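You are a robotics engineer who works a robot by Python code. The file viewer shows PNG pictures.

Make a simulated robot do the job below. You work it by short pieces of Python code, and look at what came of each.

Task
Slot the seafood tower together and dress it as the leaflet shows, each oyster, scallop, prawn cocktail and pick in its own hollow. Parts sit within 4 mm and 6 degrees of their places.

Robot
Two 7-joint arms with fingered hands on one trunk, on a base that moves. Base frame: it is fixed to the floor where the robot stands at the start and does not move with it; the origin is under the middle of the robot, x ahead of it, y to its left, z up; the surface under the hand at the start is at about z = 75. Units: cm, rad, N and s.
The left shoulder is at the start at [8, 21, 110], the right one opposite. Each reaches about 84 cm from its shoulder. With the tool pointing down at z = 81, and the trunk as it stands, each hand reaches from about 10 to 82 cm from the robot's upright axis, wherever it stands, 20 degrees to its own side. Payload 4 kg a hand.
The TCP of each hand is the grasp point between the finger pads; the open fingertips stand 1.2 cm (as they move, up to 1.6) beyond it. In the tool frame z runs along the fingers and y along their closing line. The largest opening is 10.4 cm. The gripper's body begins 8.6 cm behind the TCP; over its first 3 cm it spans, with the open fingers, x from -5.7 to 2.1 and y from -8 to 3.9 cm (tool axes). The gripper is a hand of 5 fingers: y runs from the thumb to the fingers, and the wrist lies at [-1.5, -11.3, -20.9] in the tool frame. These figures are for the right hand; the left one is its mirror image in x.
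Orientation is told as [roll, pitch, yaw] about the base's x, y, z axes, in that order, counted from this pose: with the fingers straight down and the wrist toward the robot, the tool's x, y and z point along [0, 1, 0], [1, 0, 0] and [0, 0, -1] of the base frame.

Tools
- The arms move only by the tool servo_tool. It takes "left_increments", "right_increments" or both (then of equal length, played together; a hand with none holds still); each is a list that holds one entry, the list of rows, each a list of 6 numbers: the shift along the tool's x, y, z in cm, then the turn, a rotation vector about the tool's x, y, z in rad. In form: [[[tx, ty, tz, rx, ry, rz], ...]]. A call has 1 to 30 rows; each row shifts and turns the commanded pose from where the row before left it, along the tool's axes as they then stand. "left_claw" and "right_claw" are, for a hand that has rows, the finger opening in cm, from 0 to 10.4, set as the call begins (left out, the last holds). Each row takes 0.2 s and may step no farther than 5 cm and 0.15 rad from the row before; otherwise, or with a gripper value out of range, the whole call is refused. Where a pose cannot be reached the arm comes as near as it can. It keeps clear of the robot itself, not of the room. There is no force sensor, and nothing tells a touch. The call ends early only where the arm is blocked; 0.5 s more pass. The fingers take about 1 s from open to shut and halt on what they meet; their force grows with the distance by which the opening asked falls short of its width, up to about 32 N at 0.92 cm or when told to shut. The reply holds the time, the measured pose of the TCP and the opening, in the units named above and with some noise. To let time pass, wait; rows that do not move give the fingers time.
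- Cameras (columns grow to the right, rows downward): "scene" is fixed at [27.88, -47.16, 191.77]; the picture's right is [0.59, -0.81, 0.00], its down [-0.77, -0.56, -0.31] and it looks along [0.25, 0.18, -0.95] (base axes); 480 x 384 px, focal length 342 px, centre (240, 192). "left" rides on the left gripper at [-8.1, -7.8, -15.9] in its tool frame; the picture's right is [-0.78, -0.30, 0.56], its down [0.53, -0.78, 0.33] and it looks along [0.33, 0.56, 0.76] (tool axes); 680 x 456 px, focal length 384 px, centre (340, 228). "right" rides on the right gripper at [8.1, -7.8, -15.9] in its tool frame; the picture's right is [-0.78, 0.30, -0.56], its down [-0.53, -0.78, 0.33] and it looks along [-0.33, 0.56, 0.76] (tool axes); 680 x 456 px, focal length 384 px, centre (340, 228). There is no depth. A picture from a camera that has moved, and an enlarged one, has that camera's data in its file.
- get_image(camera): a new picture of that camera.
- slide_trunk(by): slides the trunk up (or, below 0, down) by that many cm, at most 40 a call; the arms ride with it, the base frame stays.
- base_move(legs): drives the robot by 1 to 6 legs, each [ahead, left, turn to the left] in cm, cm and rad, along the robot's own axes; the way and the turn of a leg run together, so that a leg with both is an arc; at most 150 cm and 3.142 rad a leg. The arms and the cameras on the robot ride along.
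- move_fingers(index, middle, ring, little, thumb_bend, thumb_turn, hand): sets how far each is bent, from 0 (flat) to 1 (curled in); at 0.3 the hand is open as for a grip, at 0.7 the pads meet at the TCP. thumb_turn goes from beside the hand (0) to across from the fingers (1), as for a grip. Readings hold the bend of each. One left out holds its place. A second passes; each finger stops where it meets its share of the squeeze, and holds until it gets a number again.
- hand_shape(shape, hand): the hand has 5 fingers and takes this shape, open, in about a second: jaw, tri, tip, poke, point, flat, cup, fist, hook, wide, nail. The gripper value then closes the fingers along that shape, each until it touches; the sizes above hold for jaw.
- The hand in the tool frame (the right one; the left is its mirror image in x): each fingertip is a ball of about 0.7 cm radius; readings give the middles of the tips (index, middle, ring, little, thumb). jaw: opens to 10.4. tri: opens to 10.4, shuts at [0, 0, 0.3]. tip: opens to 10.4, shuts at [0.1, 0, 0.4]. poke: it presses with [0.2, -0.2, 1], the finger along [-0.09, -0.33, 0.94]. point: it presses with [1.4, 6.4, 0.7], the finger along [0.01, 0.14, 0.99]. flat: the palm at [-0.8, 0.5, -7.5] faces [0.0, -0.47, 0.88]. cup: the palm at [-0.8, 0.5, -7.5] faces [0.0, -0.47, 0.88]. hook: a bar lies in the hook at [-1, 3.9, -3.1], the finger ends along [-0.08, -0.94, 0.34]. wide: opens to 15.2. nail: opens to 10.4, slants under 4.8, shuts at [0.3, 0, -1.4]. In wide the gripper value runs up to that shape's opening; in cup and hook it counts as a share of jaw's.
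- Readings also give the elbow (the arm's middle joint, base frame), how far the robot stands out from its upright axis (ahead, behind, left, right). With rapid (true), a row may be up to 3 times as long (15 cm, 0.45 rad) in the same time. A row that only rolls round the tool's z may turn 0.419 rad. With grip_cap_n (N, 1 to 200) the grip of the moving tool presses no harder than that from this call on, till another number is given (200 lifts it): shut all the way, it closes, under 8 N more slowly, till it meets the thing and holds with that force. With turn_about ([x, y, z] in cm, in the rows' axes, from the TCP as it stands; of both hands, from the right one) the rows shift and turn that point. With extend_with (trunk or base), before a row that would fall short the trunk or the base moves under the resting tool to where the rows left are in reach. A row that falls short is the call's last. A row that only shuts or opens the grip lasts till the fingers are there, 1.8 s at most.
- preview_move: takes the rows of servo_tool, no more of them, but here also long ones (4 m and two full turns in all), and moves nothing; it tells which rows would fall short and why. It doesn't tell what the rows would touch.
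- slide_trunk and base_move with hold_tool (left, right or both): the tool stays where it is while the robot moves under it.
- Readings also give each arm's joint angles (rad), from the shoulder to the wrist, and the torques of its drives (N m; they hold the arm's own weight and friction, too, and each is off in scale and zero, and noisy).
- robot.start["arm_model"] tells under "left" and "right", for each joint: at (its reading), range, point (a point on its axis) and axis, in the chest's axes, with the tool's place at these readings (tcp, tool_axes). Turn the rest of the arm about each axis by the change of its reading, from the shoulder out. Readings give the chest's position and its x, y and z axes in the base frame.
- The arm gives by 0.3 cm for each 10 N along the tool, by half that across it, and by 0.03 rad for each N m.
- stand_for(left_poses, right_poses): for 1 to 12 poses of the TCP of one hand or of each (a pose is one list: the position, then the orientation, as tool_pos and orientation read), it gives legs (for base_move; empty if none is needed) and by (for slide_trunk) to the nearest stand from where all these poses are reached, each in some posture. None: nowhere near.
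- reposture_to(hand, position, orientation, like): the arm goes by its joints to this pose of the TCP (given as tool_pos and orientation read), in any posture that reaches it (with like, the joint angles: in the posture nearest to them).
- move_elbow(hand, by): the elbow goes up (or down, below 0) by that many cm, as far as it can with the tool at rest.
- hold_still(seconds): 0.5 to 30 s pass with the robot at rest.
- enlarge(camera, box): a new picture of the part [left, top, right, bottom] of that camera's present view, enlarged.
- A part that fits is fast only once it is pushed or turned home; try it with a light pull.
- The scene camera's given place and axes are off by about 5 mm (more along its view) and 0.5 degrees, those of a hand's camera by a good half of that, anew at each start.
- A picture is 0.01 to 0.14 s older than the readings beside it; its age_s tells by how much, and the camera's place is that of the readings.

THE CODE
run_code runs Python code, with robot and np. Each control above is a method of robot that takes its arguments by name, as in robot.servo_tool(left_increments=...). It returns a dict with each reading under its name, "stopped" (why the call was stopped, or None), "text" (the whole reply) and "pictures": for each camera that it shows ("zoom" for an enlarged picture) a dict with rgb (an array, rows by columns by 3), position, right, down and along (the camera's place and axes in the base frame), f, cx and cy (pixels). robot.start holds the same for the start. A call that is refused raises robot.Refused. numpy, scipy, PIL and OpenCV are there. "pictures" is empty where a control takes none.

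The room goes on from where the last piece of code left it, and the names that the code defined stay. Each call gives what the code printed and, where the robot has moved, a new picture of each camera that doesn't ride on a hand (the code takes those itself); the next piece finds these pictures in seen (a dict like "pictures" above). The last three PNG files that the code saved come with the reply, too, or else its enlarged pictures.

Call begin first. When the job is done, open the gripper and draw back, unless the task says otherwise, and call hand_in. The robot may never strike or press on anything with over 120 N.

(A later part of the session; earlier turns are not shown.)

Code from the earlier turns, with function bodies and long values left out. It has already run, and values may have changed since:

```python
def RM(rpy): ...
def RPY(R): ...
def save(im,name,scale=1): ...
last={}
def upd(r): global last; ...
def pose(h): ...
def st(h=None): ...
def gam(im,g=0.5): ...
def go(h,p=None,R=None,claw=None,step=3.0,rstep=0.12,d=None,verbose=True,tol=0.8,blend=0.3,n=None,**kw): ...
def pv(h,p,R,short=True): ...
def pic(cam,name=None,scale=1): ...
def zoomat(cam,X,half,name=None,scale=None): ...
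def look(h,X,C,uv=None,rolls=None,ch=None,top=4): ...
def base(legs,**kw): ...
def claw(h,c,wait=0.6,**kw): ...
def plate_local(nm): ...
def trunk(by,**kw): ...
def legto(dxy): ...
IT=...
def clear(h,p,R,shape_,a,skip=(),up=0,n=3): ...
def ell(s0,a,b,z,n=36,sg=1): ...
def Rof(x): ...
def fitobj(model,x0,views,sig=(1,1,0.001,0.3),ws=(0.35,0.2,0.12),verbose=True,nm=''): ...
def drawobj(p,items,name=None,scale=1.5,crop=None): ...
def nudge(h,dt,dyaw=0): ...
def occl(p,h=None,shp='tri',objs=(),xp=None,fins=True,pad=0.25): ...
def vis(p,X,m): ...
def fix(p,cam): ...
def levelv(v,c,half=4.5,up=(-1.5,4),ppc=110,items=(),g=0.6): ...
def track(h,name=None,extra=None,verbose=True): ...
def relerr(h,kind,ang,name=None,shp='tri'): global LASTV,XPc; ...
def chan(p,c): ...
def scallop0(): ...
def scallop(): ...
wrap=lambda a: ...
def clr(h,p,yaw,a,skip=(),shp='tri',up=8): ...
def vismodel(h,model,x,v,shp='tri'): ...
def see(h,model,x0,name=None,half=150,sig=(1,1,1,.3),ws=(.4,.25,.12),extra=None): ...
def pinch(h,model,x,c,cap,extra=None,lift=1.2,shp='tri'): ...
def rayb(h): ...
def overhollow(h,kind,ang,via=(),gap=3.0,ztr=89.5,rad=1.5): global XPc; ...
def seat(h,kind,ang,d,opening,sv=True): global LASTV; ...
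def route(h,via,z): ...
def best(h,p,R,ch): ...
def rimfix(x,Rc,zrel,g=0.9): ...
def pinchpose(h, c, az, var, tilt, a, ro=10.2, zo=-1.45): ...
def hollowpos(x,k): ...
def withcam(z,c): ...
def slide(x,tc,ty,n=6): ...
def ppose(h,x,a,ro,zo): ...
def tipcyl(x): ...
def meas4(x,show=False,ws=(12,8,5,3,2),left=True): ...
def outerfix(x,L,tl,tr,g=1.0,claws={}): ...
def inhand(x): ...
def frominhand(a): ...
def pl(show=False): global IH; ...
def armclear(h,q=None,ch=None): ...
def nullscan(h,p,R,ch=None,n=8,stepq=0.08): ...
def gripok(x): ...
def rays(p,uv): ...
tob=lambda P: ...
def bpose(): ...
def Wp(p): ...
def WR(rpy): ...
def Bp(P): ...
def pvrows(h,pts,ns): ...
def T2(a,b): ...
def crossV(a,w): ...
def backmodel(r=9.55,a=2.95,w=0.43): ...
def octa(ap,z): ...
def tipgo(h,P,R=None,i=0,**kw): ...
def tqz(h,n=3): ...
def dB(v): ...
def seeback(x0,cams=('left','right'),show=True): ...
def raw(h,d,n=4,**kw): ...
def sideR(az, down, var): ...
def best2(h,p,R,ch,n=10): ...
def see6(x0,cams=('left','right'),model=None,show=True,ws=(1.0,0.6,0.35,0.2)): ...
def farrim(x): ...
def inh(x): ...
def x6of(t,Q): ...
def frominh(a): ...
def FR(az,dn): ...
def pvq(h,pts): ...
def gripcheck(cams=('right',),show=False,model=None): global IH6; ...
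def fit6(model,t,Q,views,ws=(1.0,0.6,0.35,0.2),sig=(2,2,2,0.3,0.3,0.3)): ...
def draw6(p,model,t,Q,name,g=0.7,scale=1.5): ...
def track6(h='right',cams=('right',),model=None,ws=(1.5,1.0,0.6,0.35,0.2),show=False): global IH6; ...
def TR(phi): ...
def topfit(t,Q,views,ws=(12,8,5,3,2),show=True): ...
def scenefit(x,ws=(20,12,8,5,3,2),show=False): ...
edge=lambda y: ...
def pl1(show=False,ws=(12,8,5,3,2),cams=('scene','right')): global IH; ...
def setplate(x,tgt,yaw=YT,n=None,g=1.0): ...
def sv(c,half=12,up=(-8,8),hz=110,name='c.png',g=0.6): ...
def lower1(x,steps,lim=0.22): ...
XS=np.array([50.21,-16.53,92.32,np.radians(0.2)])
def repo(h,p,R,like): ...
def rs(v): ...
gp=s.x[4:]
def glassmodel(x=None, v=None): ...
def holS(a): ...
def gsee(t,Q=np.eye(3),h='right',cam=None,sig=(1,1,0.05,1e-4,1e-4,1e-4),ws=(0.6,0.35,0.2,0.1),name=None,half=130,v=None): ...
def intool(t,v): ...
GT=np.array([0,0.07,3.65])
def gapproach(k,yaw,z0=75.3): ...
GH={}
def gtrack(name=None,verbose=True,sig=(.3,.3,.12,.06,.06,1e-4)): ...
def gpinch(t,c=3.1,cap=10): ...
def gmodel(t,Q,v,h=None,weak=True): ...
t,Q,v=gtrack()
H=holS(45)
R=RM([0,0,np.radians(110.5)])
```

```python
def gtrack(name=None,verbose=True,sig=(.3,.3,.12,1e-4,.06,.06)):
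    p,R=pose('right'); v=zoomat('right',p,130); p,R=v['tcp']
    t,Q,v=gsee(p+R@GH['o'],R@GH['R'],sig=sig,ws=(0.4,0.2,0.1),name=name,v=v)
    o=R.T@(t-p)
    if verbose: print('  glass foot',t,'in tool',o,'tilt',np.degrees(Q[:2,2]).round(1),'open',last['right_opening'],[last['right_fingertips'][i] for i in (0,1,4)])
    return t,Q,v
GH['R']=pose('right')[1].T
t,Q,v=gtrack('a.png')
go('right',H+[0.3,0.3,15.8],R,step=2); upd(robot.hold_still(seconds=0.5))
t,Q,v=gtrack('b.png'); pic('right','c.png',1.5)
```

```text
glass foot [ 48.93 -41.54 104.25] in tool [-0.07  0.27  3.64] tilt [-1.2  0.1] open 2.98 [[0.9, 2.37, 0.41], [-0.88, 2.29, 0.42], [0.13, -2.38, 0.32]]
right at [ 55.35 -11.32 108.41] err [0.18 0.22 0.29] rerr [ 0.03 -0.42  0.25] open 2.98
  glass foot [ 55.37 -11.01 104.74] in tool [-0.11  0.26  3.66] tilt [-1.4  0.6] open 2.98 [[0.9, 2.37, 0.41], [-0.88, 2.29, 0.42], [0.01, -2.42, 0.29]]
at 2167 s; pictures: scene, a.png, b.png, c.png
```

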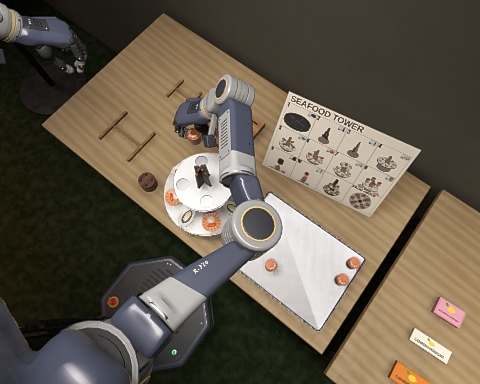

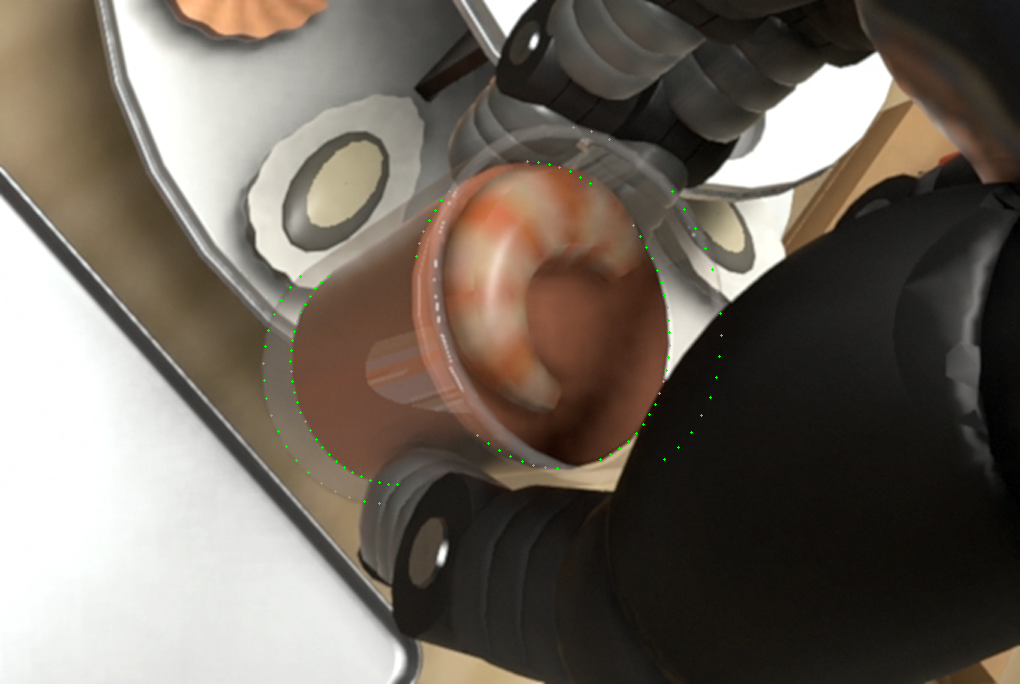

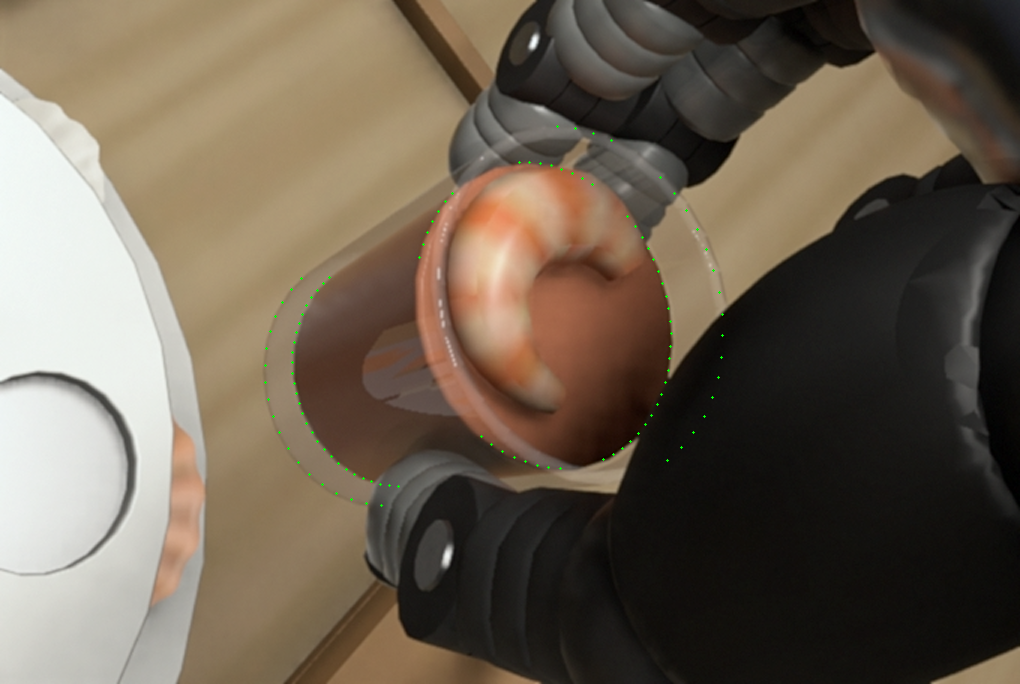

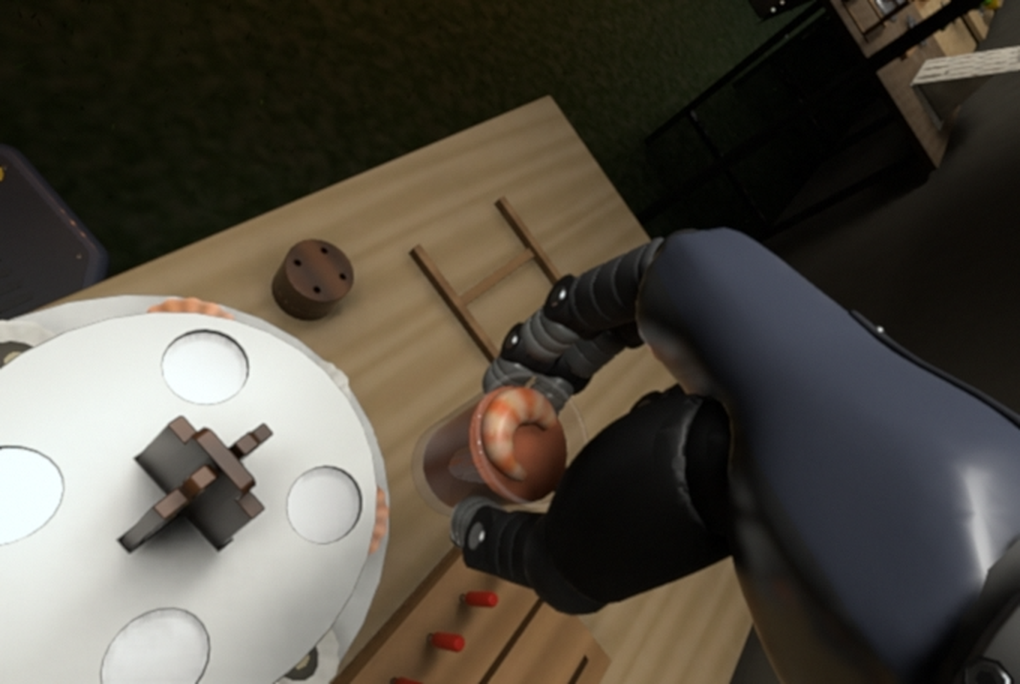

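```python
Xl,Nl=plate_local('small'); kk=np.linalg.norm(Xl[:,:2],axis=1)>3.5
SM=[(*ell(0,9.41,9.41,0,120),'g')]+[(ell(0,1.94,1.94,0,40,-1)[0]+[6.61*np.cos(a),6.61*np.sin(a),0],ell(0,1.94,1.94,0,40,-1)[1],'g') for a in np.radians([45,135,225,315])]
GP={}
def ghull(t,Q,pad=0.12): return np.vstack([ell(0,gp[4]+pad,gp[4]+pad,0,24)[0],ell(0,gp[6]+pad,gp[6]+pad,gp[7]+0.1,24)[0]])@Q.T+t
def ssee(v,objs=(),h='right',ws=(0.5,0.3,0.15,0.1),x0=None,sigz=0.05):
    objs=list(objs)+[ghull(g,np.eye(3)) for g in GP.values()]
    m=occl(v,h,last[h+'_shape'] if h else 'tri',objs=objs,fins=True,pad=0.2)
    x0=XS if x0 is None else x0
    M=[(X[k],N[k],c) for X,N,c in SM for k in [vis(v,X@Rof(x0).T+x0[:3],m)] if k.any()]
    return fitobj(M,x0,[v],sig=(1,1,sigz,0.02),ws=ws,verbose=False),M
def holx(x,a): a=np.radians(a)+x[3]; return np.array([x[0]+6.61*np.cos(a),x[1]+6.61*np.sin(a),x[2]])
def grel(a,name=None):
    p,R=pose('right'); v=zoomat('right',p+R@GH['o'],190); p,R=v['tcp']
    t,Q,_=gsee(p+R@GH['o'],R@GH['R'],sig=(.3,.3,.03,1e-4,.06,.06),ws=(0.4,0.2,0.1),v=v)
    xs_,M=ssee(v,[ghull(t,Q)]); e=t-holx(xs_,a)
    print('  foot-hollow',e,'tilt',np.degrees(Q[:2,2]).round(1),'in tool',R.T@(t-p),'plate',xs_[:3]-XS[:3],'open',last['right_opening'])
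    if name: drawobj(v,[(gmodel(t,Q,v,'right'),x6of(t,Q)),(M,xs_)],name)
    return e,t,Q
GH['o']=intool(t,v); GH['o'][2]=3.62; GH['R']=v['tcp'][1].T@Q
go('right',d=H-t+[0,0,t[2]-H[2]],blend=0)
trunk(-9.3); upd(robot.hold_still(seconds=0.5))
e,t,Q=grel(45,'a.png')
c=look('left',H+[0,0,1],np.array([26,10,102.]),uv=(470,150),top=3); print(last['chest position'])
```

```text
right at [ 54.97 -12.17 108.28] err [0.25 0.13 0.07] rerr [ 0.02 -0.29  0.18] open 2.98
  foot-hollow [ 0.14 -0.04  3.1 ] tilt [-1.6 -0.3] in tool [-0.1   0.31  3.63] plate [-0.09  0.19 -0.01] open 2.98
0.78 tcp [33.89 -4.84 92.56] rpy [-1.7   0.65  0.33] q [ 0.91 -0.62 -0.07  1.74  1.3  -1.36  0.18] elb [ -2.37  -9.74 107.48] wr [16.33 10.89 96.13]
0.78 tcp [34.41 -3.65 91.3 ] rpy [-1.57  0.49  0.35] q [ 0.92 -0.56 -0.07  1.69  1.31 -1.37 -0.01] elb [ -1.26  -8.75 106.35] wr [17.14 12.3  95.29]
0.78 tcp [35.12 -2.32 90.31] rpy [-1.46  0.32  0.35] q [ 0.94 -0.5  -0.07  1.65  1.31 -1.38 -0.19] elb [ -0.12  -7.69 105.31] wr [18.1  13.78 94.78]
[1.72, -15.89, 130.73]
at 2170 s; pictures: scene, a.png
```

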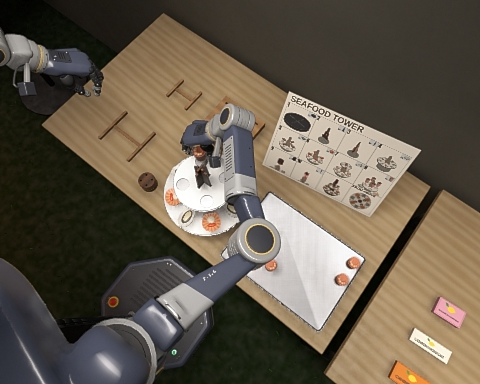

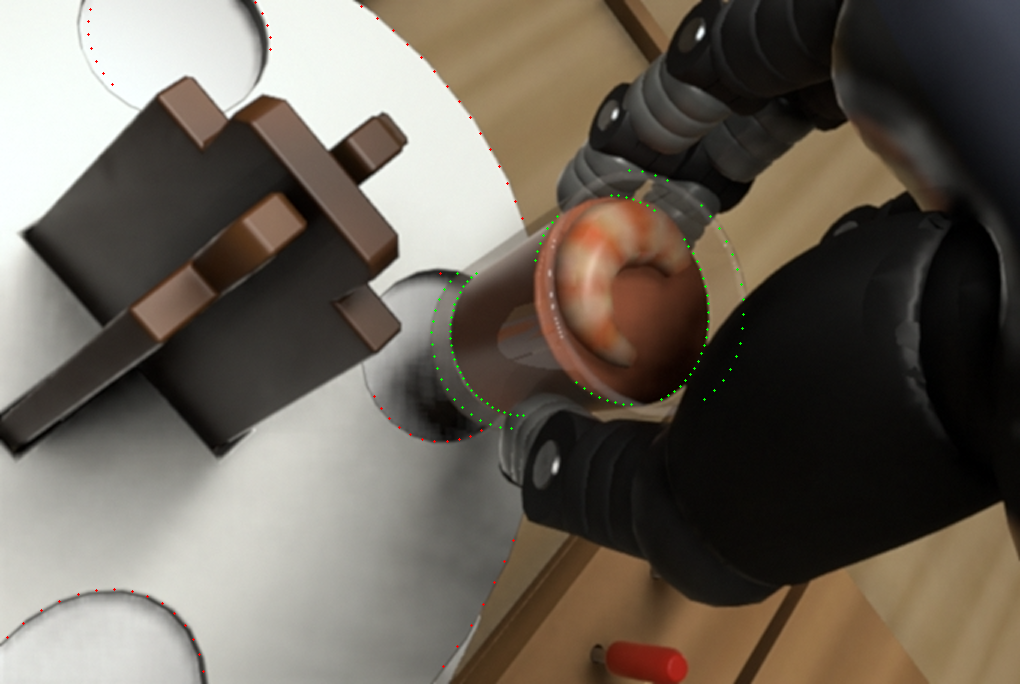

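```python
c=look('left',[50.2,-15,94],np.array([42,26,100.]),uv=(470,150),top=4)
for pL,RL,qL in c[:6]:
    if pL[2]>100 and pv('left',pL,RL): break
print(pL,RPY(RL)); go('left',pL,RL)
go('right',d=[-e[0]*.8,-e[1]*.8,0],n=2,blend=0,verbose=False); trunk(-2.2); upd(robot.hold_still(seconds=0.5))
e,t,Q=grel(45,'a.png')
def gside(a,name='b.png',half=4.5):
    H=holS(a); v=zoomat('left',H+[0,0,2.5],55); save(levelv(v,H,half,(-1.5,6.5),100,g=0.8),name); return v
v=gside(45)
```

```text
0.86 tcp [38.01  8.79 92.29] rpy [-1.82  0.63 -0.46] q [ 1.45  0.67 -1.55  0.88  2.11 -1.62  0.1 ] elb [  9.69  23.98 107.13] wr [35.19 32.43 93.6 ]
0.87 tcp [39.16  9.22 90.96] rpy [-1.68  0.47 -0.42] q [ 1.33  0.67 -1.45  0.76  2.11 -1.64 -0.13] elb [ 11.93  23.68 107.01] wr [36.71 32.87 92.68]
0.88 tcp [37.16  8.4  93.83] rpy [-1.98  0.78 -0.54] q [ 1.56  0.7  -1.66  0.99  2.14 -1.6   0.34] elb [  7.74  24.62 107.71] wr [33.88 31.99 94.81]
0.89 tcp [40.55  9.65 89.9 ] rpy [-1.56  0.3  -0.4 ] q [ 1.2   0.69 -1.34  0.63  2.11 -1.66 -0.37] elb [ 14.34  23.36 107.14] wr [38.4  33.3  92.09]
[36.62  8.04 95.52] [-2.2   0.92 -0.67]
left at [36.67  8.14 95.61] err [0.05 0.1  0.09] rerr [ 0.12 -0.1  -0.  ] open 0.47
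  foot-hollow [0.27 0.02 0.8 ] tilt [-2.4 -0.5] in tool [-0.14  0.3   3.63] plate [-0.27  0.05 -0.  ] open 2.98
at 2177 s; pictures: scene, a.png, b.png
```

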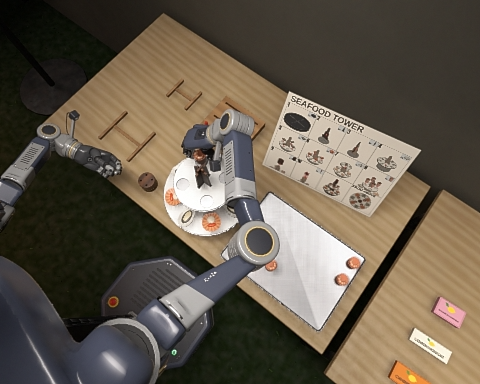

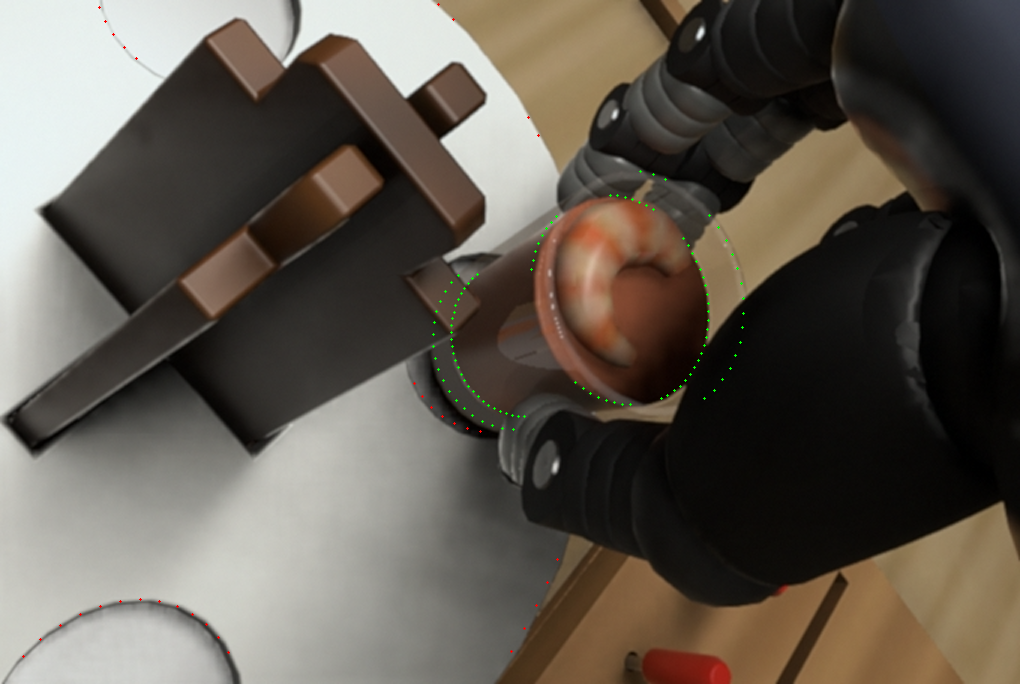

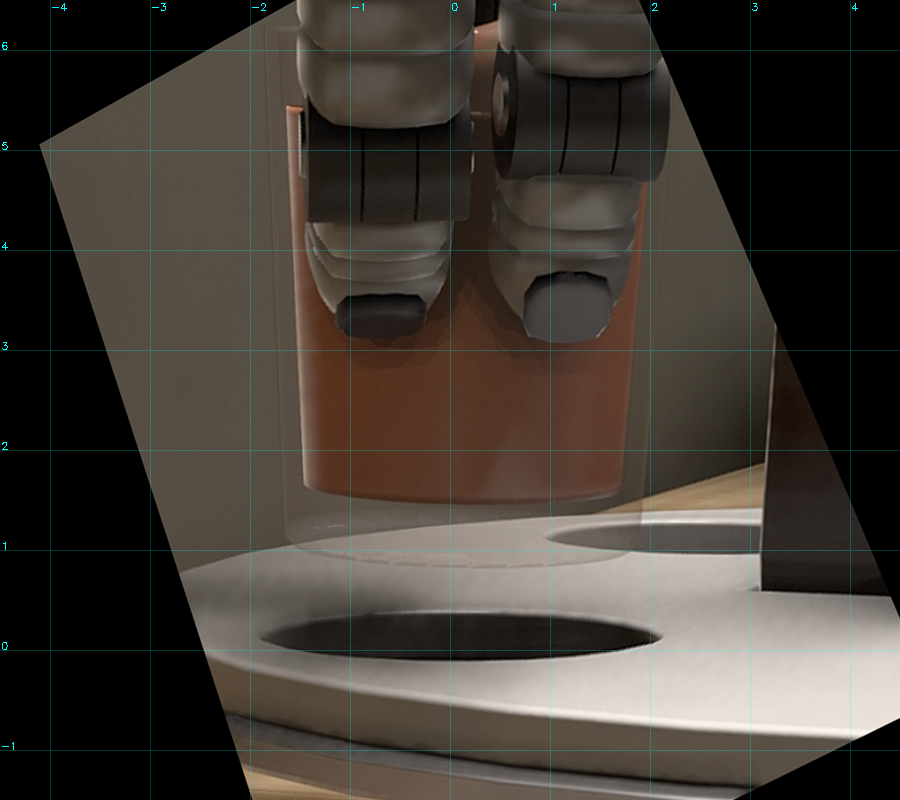

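```python
trunk(-0.8); upd(robot.hold_still(seconds=0.5))
v=gside(45); vr=zoomat('right',holS(45)+[0,0,1],70); save(gam(vr['rgb'],0.6),'a.png',1.5); zs=zoomat('scene',holS(45)+[0,0,1],14); save(gam(zs['rgb'],0.6),'c.png',2)
```

```text
at 2179 s; pictures: scene, b.png, a.png, c.png
```

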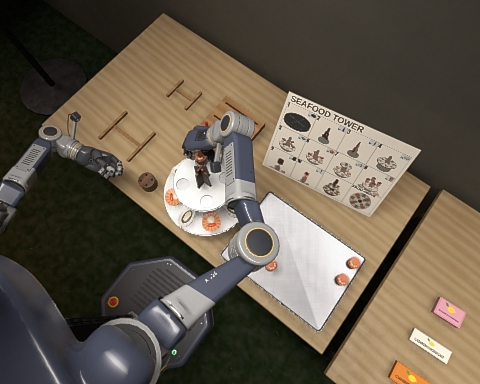

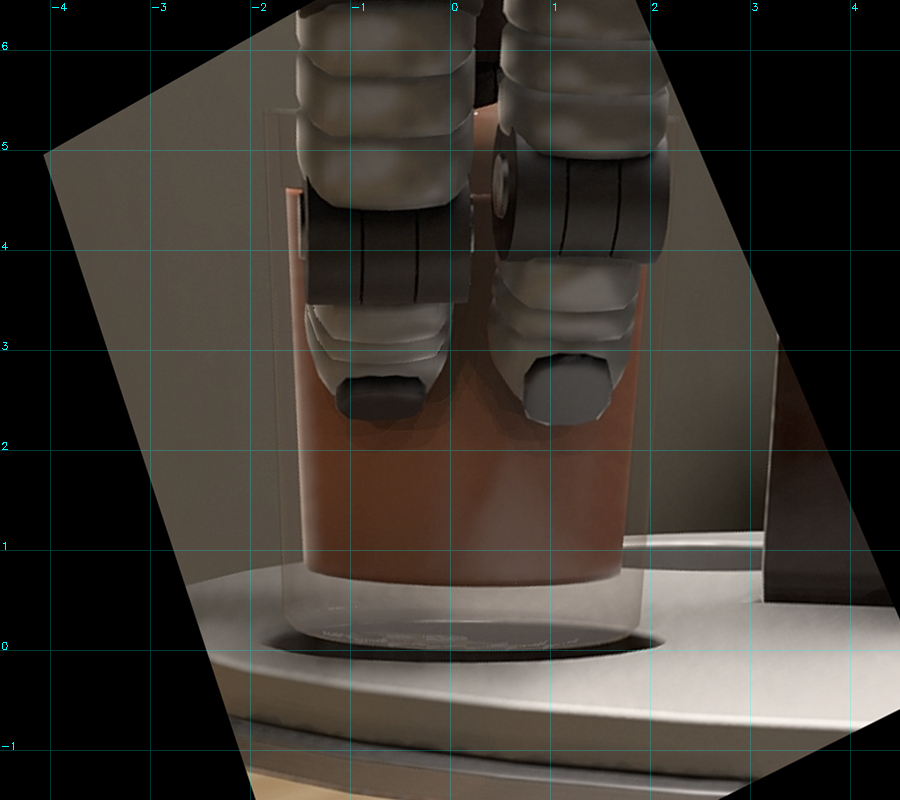

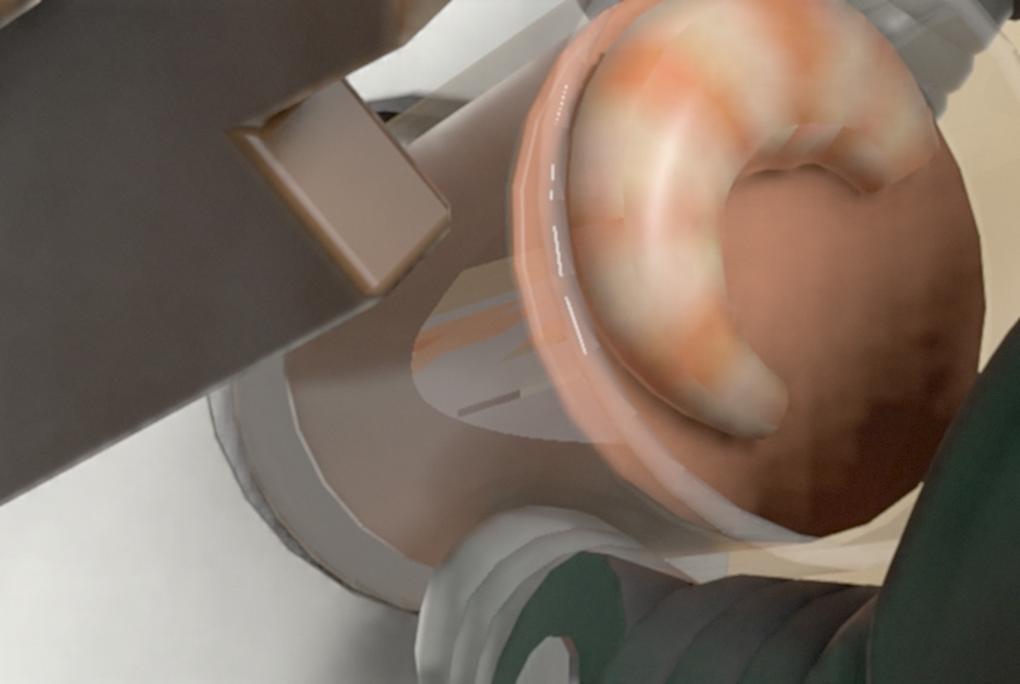

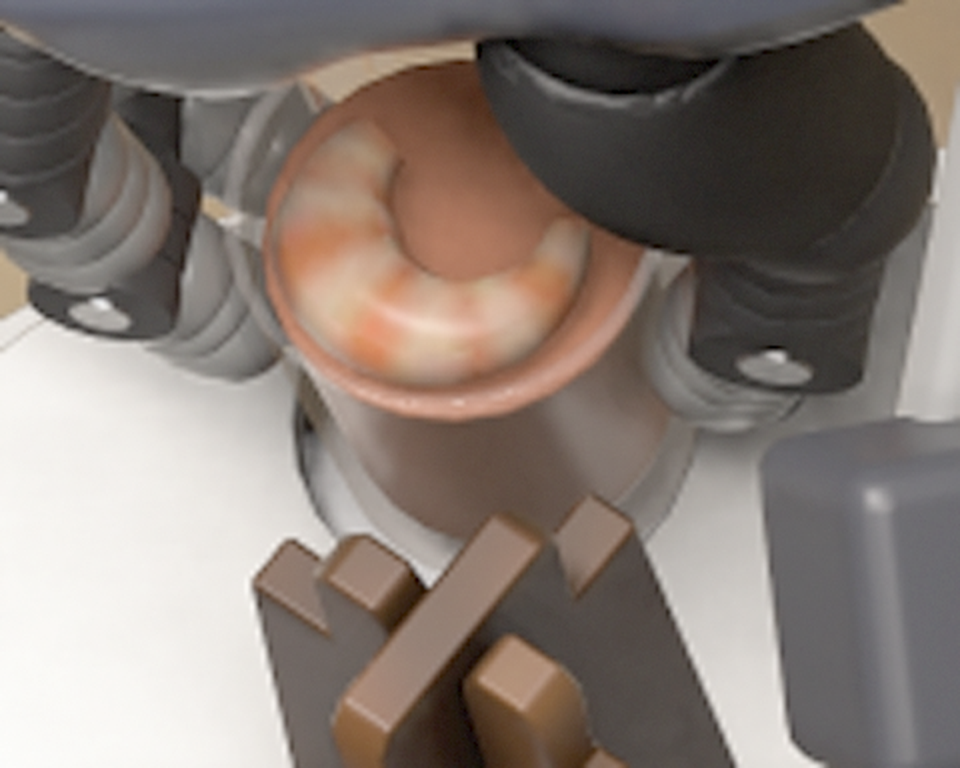

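```python
go('right',d=[-0.05,0.17,0],n=2,blend=0,verbose=False); upd(robot.hold_still(seconds=0.5))
vr=zoomat('right',holS(45)+[0,0,1],70); save(gam(vr['rgb'],0.6),'c.png',1.5)
trunk(-0.4); upd(robot.hold_still(seconds=0.5)); gtrack()
v=gside(45); vr=zoomat('right',holS(45)+[0,0,1],70); save(gam(vr['rgb'],0.6),'a.png',1.5)
```

```text
glass foot [ 54.81 -11.64  91.85] in tool [-0.11  0.28  3.7 ] tilt [-1.2  0.9] open 2.98 [[0.9, 2.37, 0.41], [-0.88, 2.29, 0.42], [0.01, -2.42, 0.29]]
at 2181 s; pictures: scene, c.png, b.png, a.png
```

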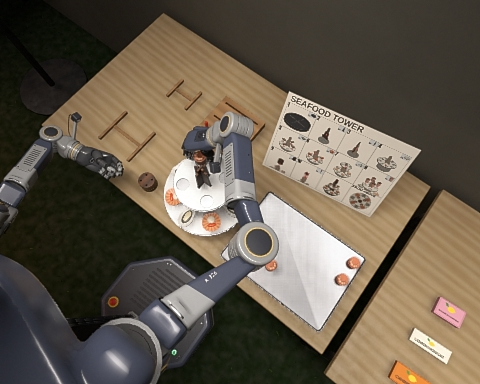

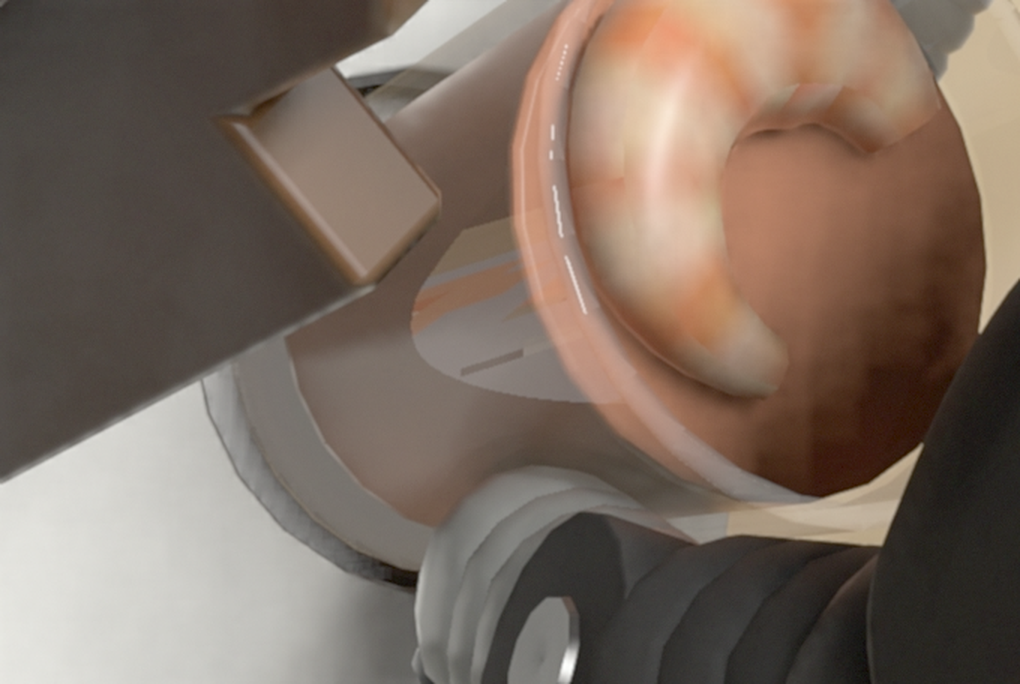

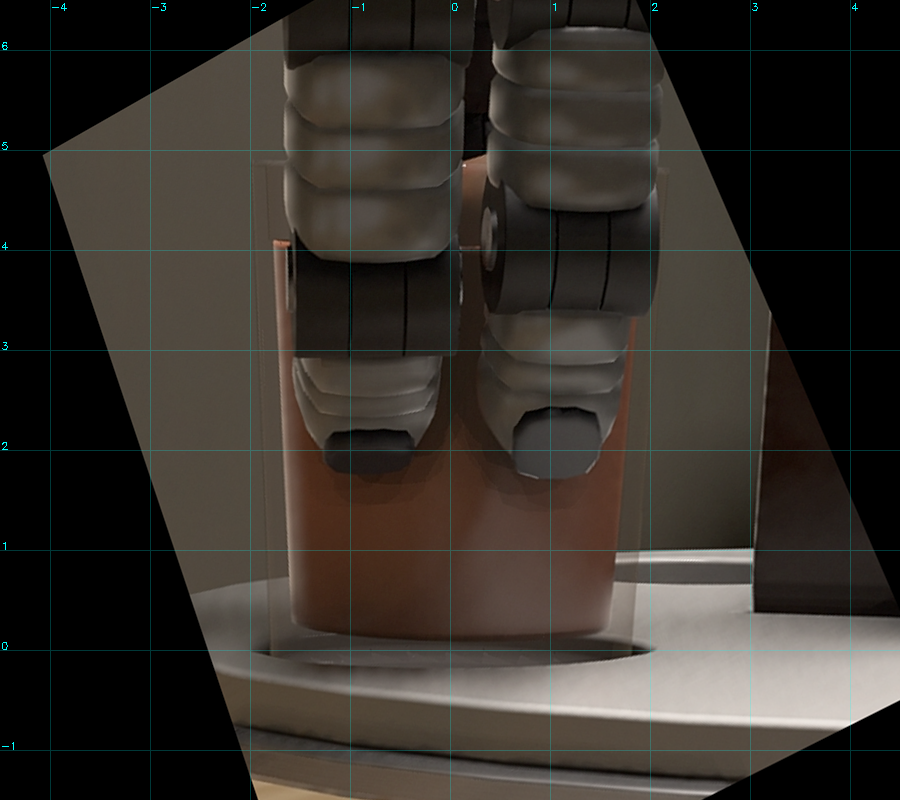

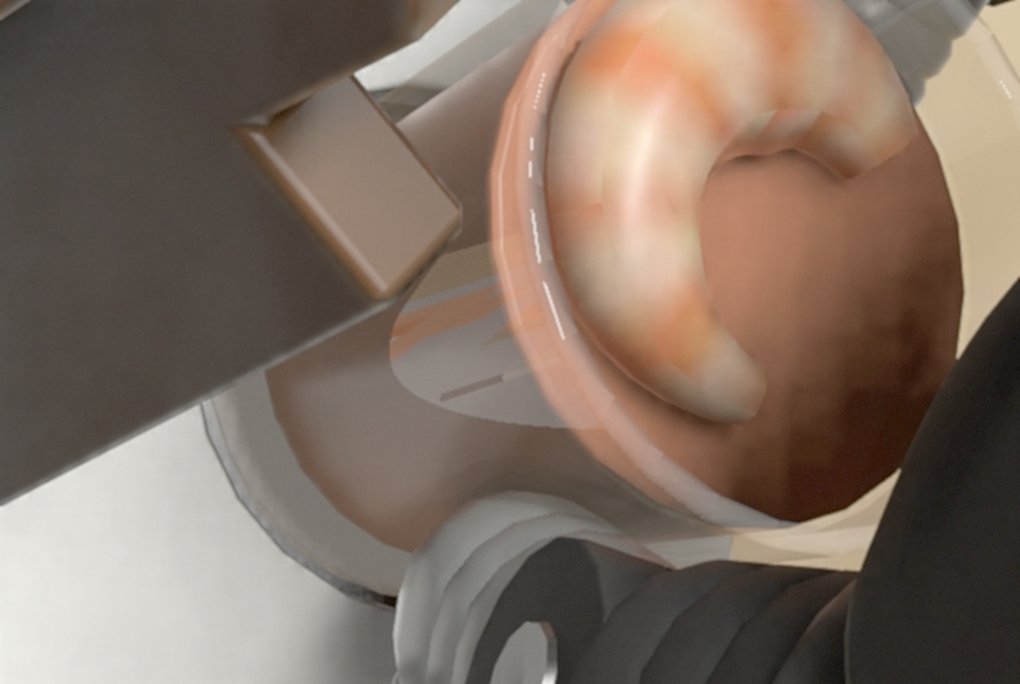

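```python
trunk(-0.27); upd(robot.hold_still(seconds=0.5)); t,Q,v=gtrack(); v=gside(45,'c.png')
claw('right',4.3,wait=0.8); claw('right',5.4,wait=0.5); v=gside(45,'b.png')
GP['C1']=holS(45)-[0,0,0.5]; IT['C1']=[*holS(45)[:2],96.9,0]
print(clear('right',*pose('right'),'tri',3.5,skip=('C1',),up=10))
trunk(4); v=gside(45,'b.png'); trunk(9)
zs=zoomat('scene',XS[:3],40,'a.png')
```

```text
glass foot [ 54.79 -11.75  91.71] in tool [-0.04  0.26  3.68] tilt [-0.1  1.3] open 2.99 [[0.9, 2.37, 0.41], [-0.88, 2.29, 0.42], [0.01, -2.42, 0.29]]
right open 4.22 [0.53, 0.53, 0.95, 0.96, 0.54, 1.0] [[0.76, 2.97, 0.36], [-0.95, 2.91, 0.42], [-2.54, -0.62, -5.5], [-3.6, -0.77, -6.26], [0.01, -3.03, 0.24]]
right open 5.19 [0.49, 0.49, 0.95, 0.96, 0.5, 1.0] [[0.91, 3.39, 0.33], [-0.85, 3.43, 0.36], [-2.54, -0.62, -5.5], [-3.6, -0.77, -6.26], [0.04, -3.51, 0.28]]
[(1.55, 'fins'), (1.95, 'small'), (10.91, 'S2')]
at 2189 s; pictures: scene, c.png, b.png, a.png
```

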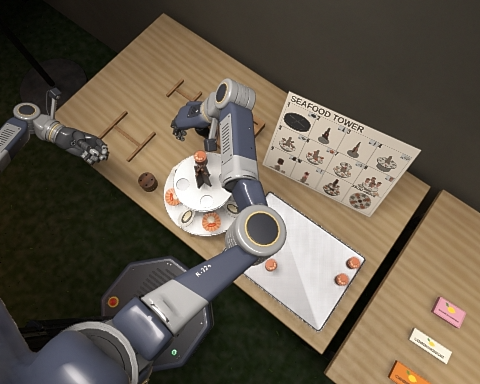

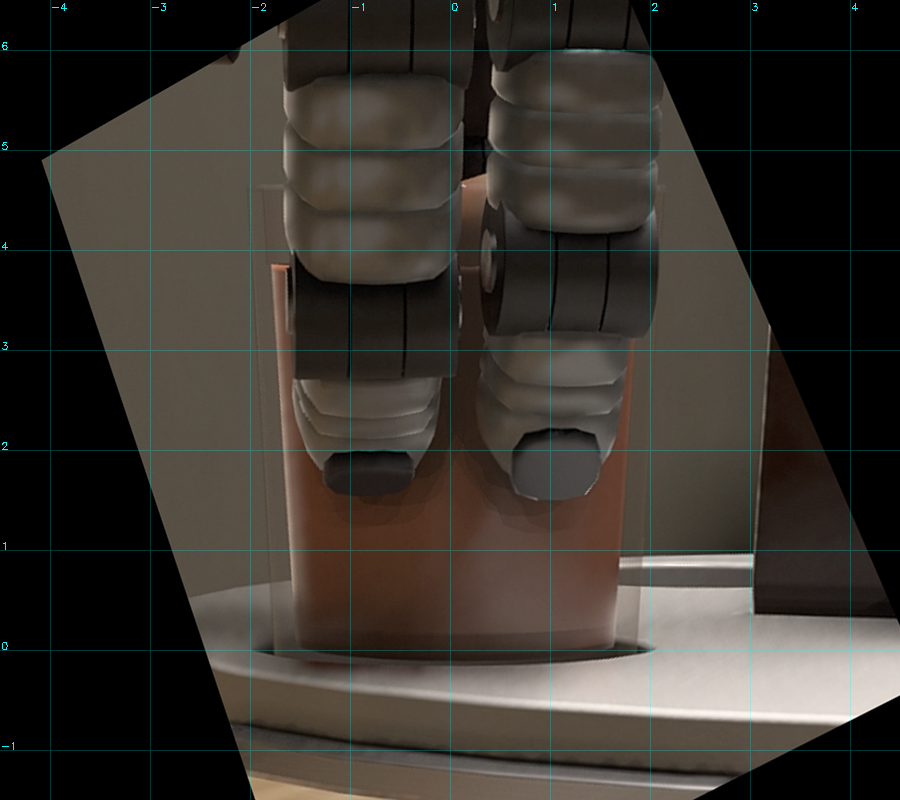

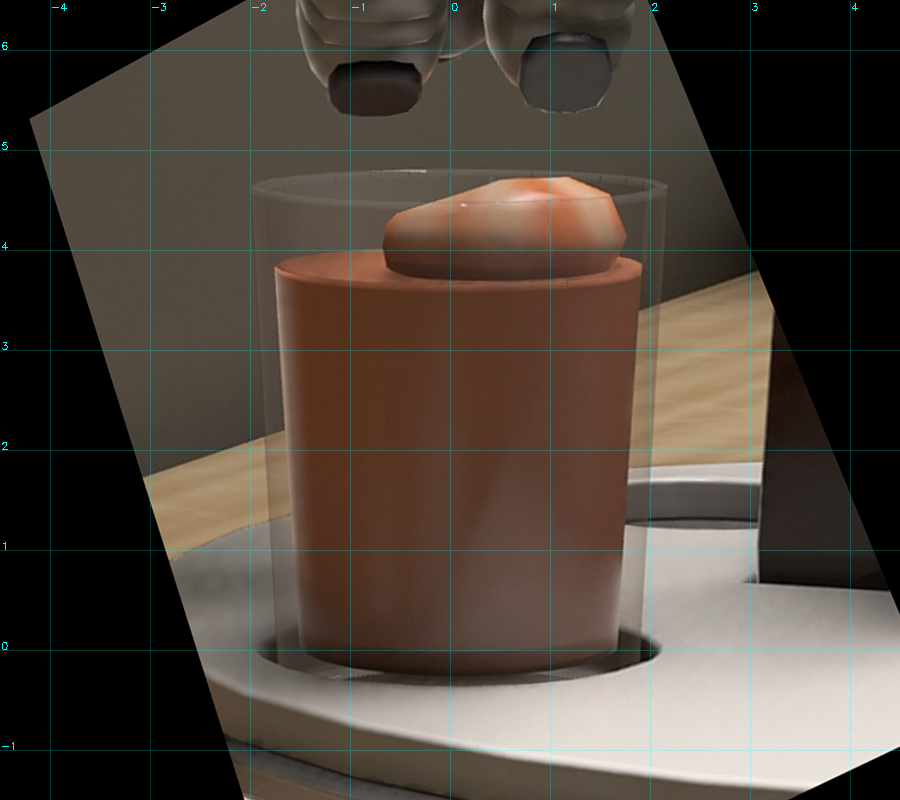

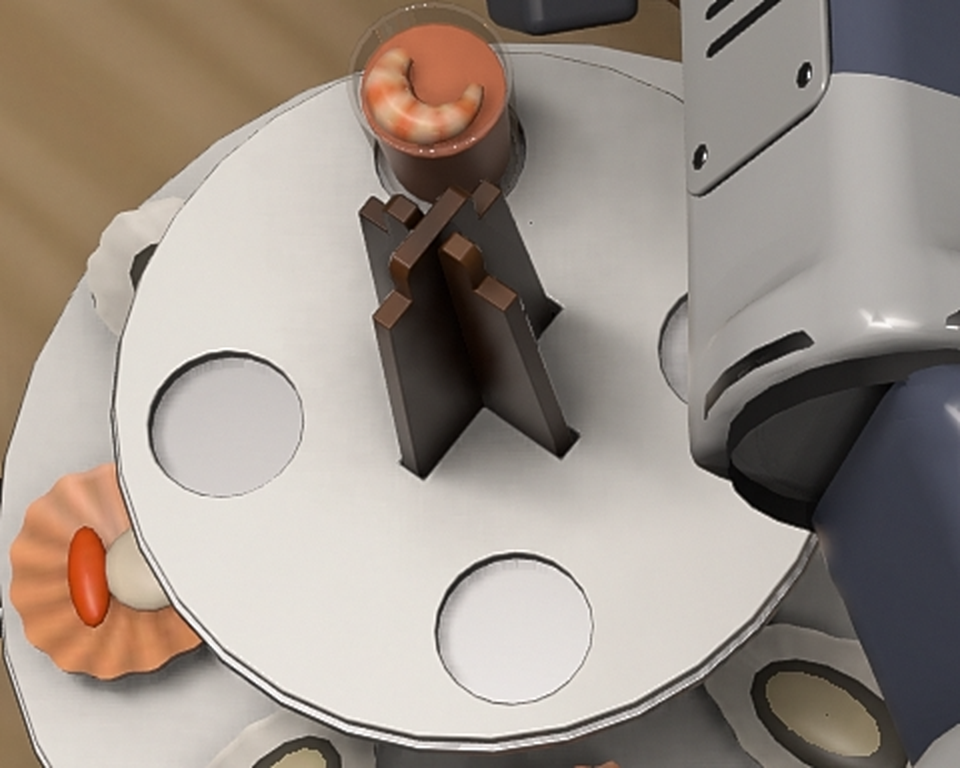

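```python
LV=(pL-[0,0,130.7],RL)   # left view pose relative to chest height
def leftup(): go('left',[40,16,last['chest position'][2]-14],RM([0,0,-0.6]),verbose=False)
def leftview(dz=0):
    go('left',LV[0]+[0,0,last['chest position'][2]+dz],LV[1],verbose=False)
print(pv('left',[40,16,last['chest position'][2]-14],RM([0,0,-0.6])))
go('left',d=[0,4,8],verbose=False); leftup(); st('left')
route('right',[((55,-35),80),((57,-60),45)],108.5)
trunk(-20); print(last['chest position'],pose('right')[0])
print(pv('right',[59,-69.1,85.5],RM([0,0,np.radians(45)])))
t=gapproach('C3',45); st('right')
```

```text
True
left pos [40.13, 15.9, 125.81] rpy [-0.002, -0.001, -0.6] open 0.47 q [1.501, 1.199, -0.976, 1.984, 1.587, -1.616, -0.223] elb [9.29, 32.53, 127.95]
[1.58, -16.11, 119.97] [ 57.37 -59.54  88.63]
right [ 59.  -69.1  85.5] [0.   0.   0.79] right hand would fall short: row 2 (row 2: joint 4 at its end (1 is at the shoulder); short by 0.7 cm and 0.0 rad; the last pose is in reach with the trunk moved by -5.0 cm; with extend_with the robot looks for a place from which the rows are in reach)
right fingertips at the last pose, as now bent (base frame): [[61.1, -65.7, 85.2], [62.3, -67.0, 85.2], [60.6, -71.0, 91.1], [61.3, -71.9, 91.8], [56.8, -71.2, 85.3]]
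False
right at [ 59.08 -68.12  85.79] err [0.08 0.98 0.34] rerr [-0.12 -0.2  -0.19] open 6.16
time_s: 2203.9
left_tool_pos: [40.14, 15.73, 105.92]
left_orientation: [-0.002, -0.001, -0.6]
left_opening: 0.47
left_shape: tri
left_bend: [0.67, 0.68, 0.95, 0.96, 0.68, 1.0]
left_fingertips: [[-0.88, 0.98, 0.37], [0.94, 0.93, 0.47], [2.53, -0.73, -5.61], [3.59, -0.8, -6.21], [0.01, -1.15, 0.25]]
left_joint angles: [1.508, 1.208, -0.988, 1.984, 1.593, -1.602, -0.223]
left_joint torques: [-2.07, 10.21, 2.98, 0.26, 0.27, 0.88, -0.24]
left_elbow: [9.46, 32.56, 108.17]
right_tool_pos: [59.08, -68.12, 85.79]
right_orientation: [-0.004, -0.001, 0.782]
right_opening: 6.16
right_shape: tri
right_bend: [0.46, 0.46, 0.95, 0.96, 0.46, 1.0]
right_fingertips: [[0.92, 3.78, 0.36], [-0.83, 3.84, 0.52], [-2.54, -0.62, -5.5], [-3.6, -0.77, -6.26], [0.06, -3.86, 0.28]]
right_joint angles: [0.777, 1.346, -1.278, 0.045, 1.929, -1.367, -1.66]
right_joint torques: [1.12, 17.64, 0.59, 2.67, 0.69, 0.13, -0.05]
right_elbow: [28.8, -58.95, 112.8]
right hand out of reach, approached as far as the arm can: row 4 (row 4: joint 4 at its end (1 is at the shoulder); short by 0.6 cm and 0.0 rad)
right joints allow a turn about the tool's z of: [2.793, 0.0]
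trunk travel left (down, up): [-57.4, 26.6]
robot x, y, heading: [1.24, -16.52, -0.0]
stands out: [64.0, 27.0, 55.4, 67.0]
chest position: [1.65, -16.13, 119.84]
chest axes: [[1.0, -0.0004, -0.0027], [0.0004, 1.0, 0.0], [0.0027, 0.0, 1.0]]
Traceback (most recent call last):
  File "code314", line 10, in <module>
    t=gapproach('C3',45); st('right')
  File "code305", line 19, in gapproach
    go('right',t+[0,0,GT[2]+6.5],R,claw=6.2); upd(robot.hold_still(seconds=0.5))
    ~~^^^^^^^^^^^^^^^^^^^^^^^^^^^^^^^^^^^^^^
  File "code14", line 26, in go
    sync(h); print(r['text']); raise Short('%s stopped=%s err=%s'%(h,r['stopped'],e))
                               ^^^^^^^^^^^^^^^^^^^^^^^^^^^^^^^^^^^^^^^^^^^^^^^^^^^^^^
Short: right stopped=None err=[0.08 0.98 0.34]
at 2204 s; pictures: scene
```

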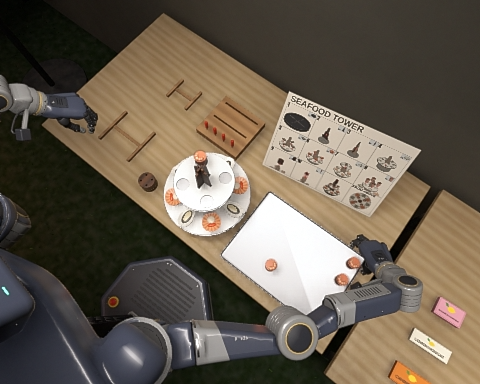

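```python
go('left',d=[0,10,0],verbose=False)
base(legto([4,-12]),hold_tool='right'); st()
t=gapproach('C3',45); st('right')
```

```text
base [5.25, -27.97, -0.0] [5.66, -27.98, 119.91]
left pos [44.11, 14.07, 106.03] rpy [-0.002, -0.001, -0.6] open 0.47 q [1.578, 1.218, -0.934, 1.689, 1.635, -1.681, -0.562] elb [11.53, 20.68, 108.68]
right pos [59.12, -68.07, 85.87] rpy [-0.005, 0.003, 0.78] open 6.16 q [1.189, 1.203, -1.48, 1.08, 1.751, -1.096, -1.051] elb [21.64, -75.68, 109.05]
right at [ 59.03 -68.97  85.4 ] err [ 0.03  0.13 -0.05] rerr [-0.32 -0.08 -0.31] open 6.16
hover [ 59.15 -68.91  75.24] [0.04 0.12 6.52]
right at [ 58.87 -68.85  82.11] err [-0.18  0.14 -0.02] rerr [-0.2   0.04  0.21] open 6.16
near [ 59.   -68.82  75.26] [-0.06  0.07  3.2 ]
at [ 59.19 -68.82  75.31] [-0.07  0.05  0.02]
right pos [59.06, -68.84, 78.98] rpy [-0.002, 0.003, 0.789] open 6.16 q [1.161, 1.14, -1.48, 0.972, 1.754, -1.075, -1.164] elb [22.51, -74.24, 103.98]
at 2212 s; pictures: scene, a.png
```

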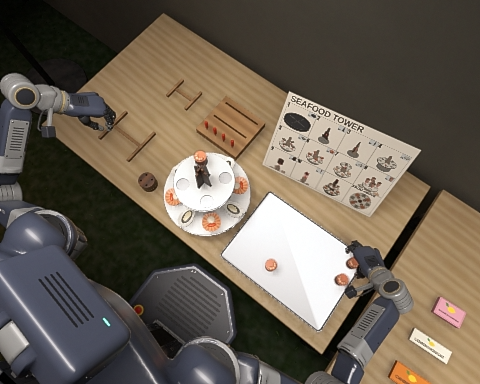

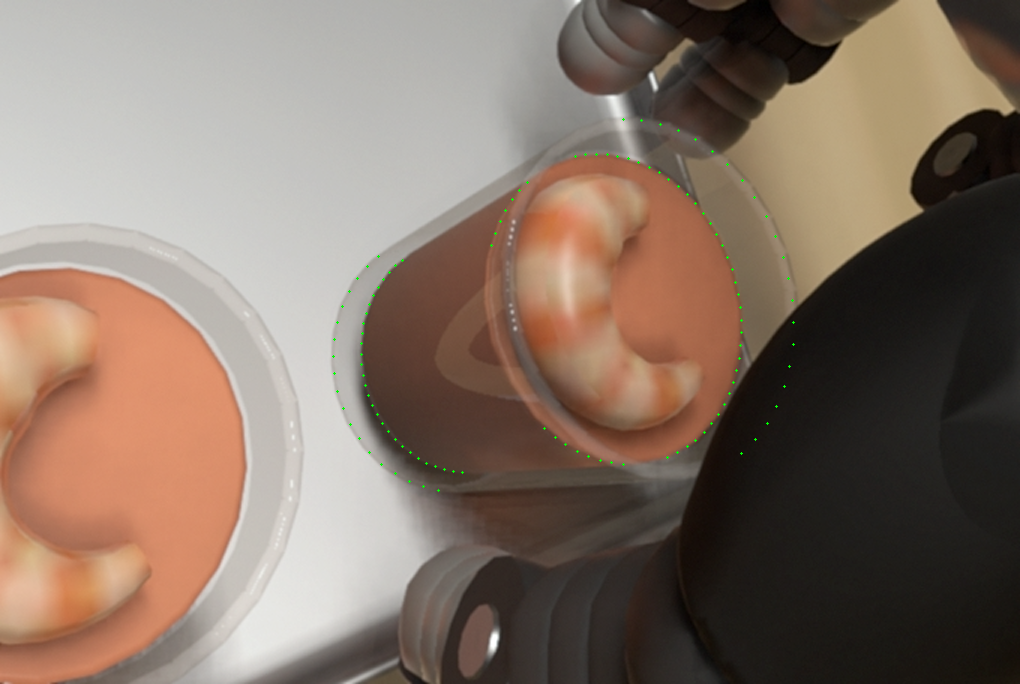

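```python
def gpinch(t,c=2.6,cap=10):
    claw('right',4.6,wait=0.5); claw('right',c,wait=1.5,grip_cap_n=cap)
    t,Q,v=gsee(t,sig=(1,1,.05,1e-4,.05,.05)); p,R=v['tcp']; GH['o']=R.T@(t-p); GH['R']=R.T@Q; print('gripped',t,GH['o'],np.degrees(Q[:2,2]).round(1))
    trunk(1.2); upd(robot.hold_still(seconds=0.5)); gtrack()
    upd(robot.hold_still(seconds=1.5)); t,Q,v=gtrack('a.png'); GH['o']=intool(t,v); GH['R']=v['tcp'][1].T@Q
    assert abs(GH['o'][2]-3.65)<0.35 and last['right_opening']>2.8
    return t,Q,v
def gcarry(a,yaw,via,zt=102.5):
    dz=zt-pose('right')[0][2]
    for f in (0.3,0.35,0.35): trunk(dz*f)
    gtrack()
    b=bpose()
    for q,y in via[:1]: go('right',[*q,zt],RM([0,0,np.radians(y)]),step=2,verbose=False)
    if abs(b[1]+16.5)>2: base(legto([2-b[0],-16.5-b[1]]),hold_tool='right')
    for q,y in via[1:]: go('right',[*q,zt],RM([0,0,np.radians(y)]),step=2,verbose=False)
    H=holS(a); R=RM([0,0,np.radians(yaw)]); p=H-R@GH['o']; p[2]=zt
    go('right',p,R,step=1.5); upd(robot.hold_still(seconds=0.5))
    t,Q,v=gtrack(); GH['o']=intool(t,v)*[1,1,0]+[0,0,(GH['o'][2]+intool(t,v)[2])/2]; GH['R']=v['tcp'][1].T@Q
    e,t,Q=grel(a,'a.png'); return e
def gdown(a,e,to):
    if np.abs(e[:2]).max()>0.08: go('right',d=[-e[0]*.85,-e[1]*.85,0],n=2,blend=0,verbose=False)
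    trunk(-(e[2]-to)); upd(robot.hold_still(seconds=0.5)); return grel(a,'a.png')[0]
t,Q,v=gpinch(t)
e=gcarry(315,47.5,[((56,-45),47.5),((57,-32),47.5)])
e=gdown(315,e,2.5); print(last['chest position'])
```

```text
right open 4.63 [0.53, 0.52, 0.95, 0.96, 0.51, 1.0] [[0.82, 2.98, 0.41], [-0.96, 3.06, 0.39], [-2.54, -0.62, -5.5], [-3.73, -0.8, -6.22], [-0.04, -3.02, 0.34]]
right open 3.45 [0.56, 0.57, 1.0, 1.0, 0.57, 1.0] [[0.94, 2.46, 0.4], [-0.7, 2.34, 0.37], [-2.6, -0.46, -6.49], [-3.69, -0.54, -7.05], [-0.05, -2.35, 0.26]]
gripped [ 59.4  -68.58  75.28] [-0.05  0.43  3.71] [ 0.1 -0.4]
  glass foot [ 59.44 -68.75  76.35] in tool [-0.05  0.39  3.72] tilt [0.3 0.3] open 3.41 [[0.94, 2.46, 0.4], [-0.86, 2.49, 0.41], [-0.05, -2.35, 0.26]]
  glass foot [ 59.45 -68.75  76.34] in tool [-0.05  0.39  3.72] tilt [0.3 0.3] open 3.41 [[0.94, 2.46, 0.4], [-0.86, 2.49, 0.41], [-0.05, -2.35, 0.26]]
  glass foot [ 59.39 -68.65  98.72] in tool [-0.05  0.37  3.7 ] tilt [0.3 0.7] open 3.41 [[0.94, 2.46, 0.4], [-0.86, 2.49, 0.41], [-0.05, -2.35, 0.26]]
base [2.1, -16.42, 0.003] [2.57, -16.38, 140.32]
right at [ 54.64 -21.16 102.5 ] err [0.04 0.28 0.  ] rerr [-0.03 -0.2   0.17] open 3.38
  glass foot [ 55.02 -21.12  98.6 ] in tool [-0.13  0.29  4.03] tilt [0.1 1.6] open 3.39 [[0.95, 2.37, 0.41], [-0.93, 2.51, 0.36], [-0.05, -2.35, 0.26]]
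  foot-hollow [ 0.09 -0.01  6.4 ] tilt [-2.6  2.1] in tool [-0.14  0.28  3.89] plate [0.05 0.08 0.02] open 3.39
  foot-hollow [0.04 0.08 2.51] tilt [-1.7  1. ] in tool [-0.12  0.33  3.89] plate [ 0.03 -0.02  0.02] open 3.47
[2.71, -16.28, 136.43]
at 2238 s; pictures: scene, a.png
```

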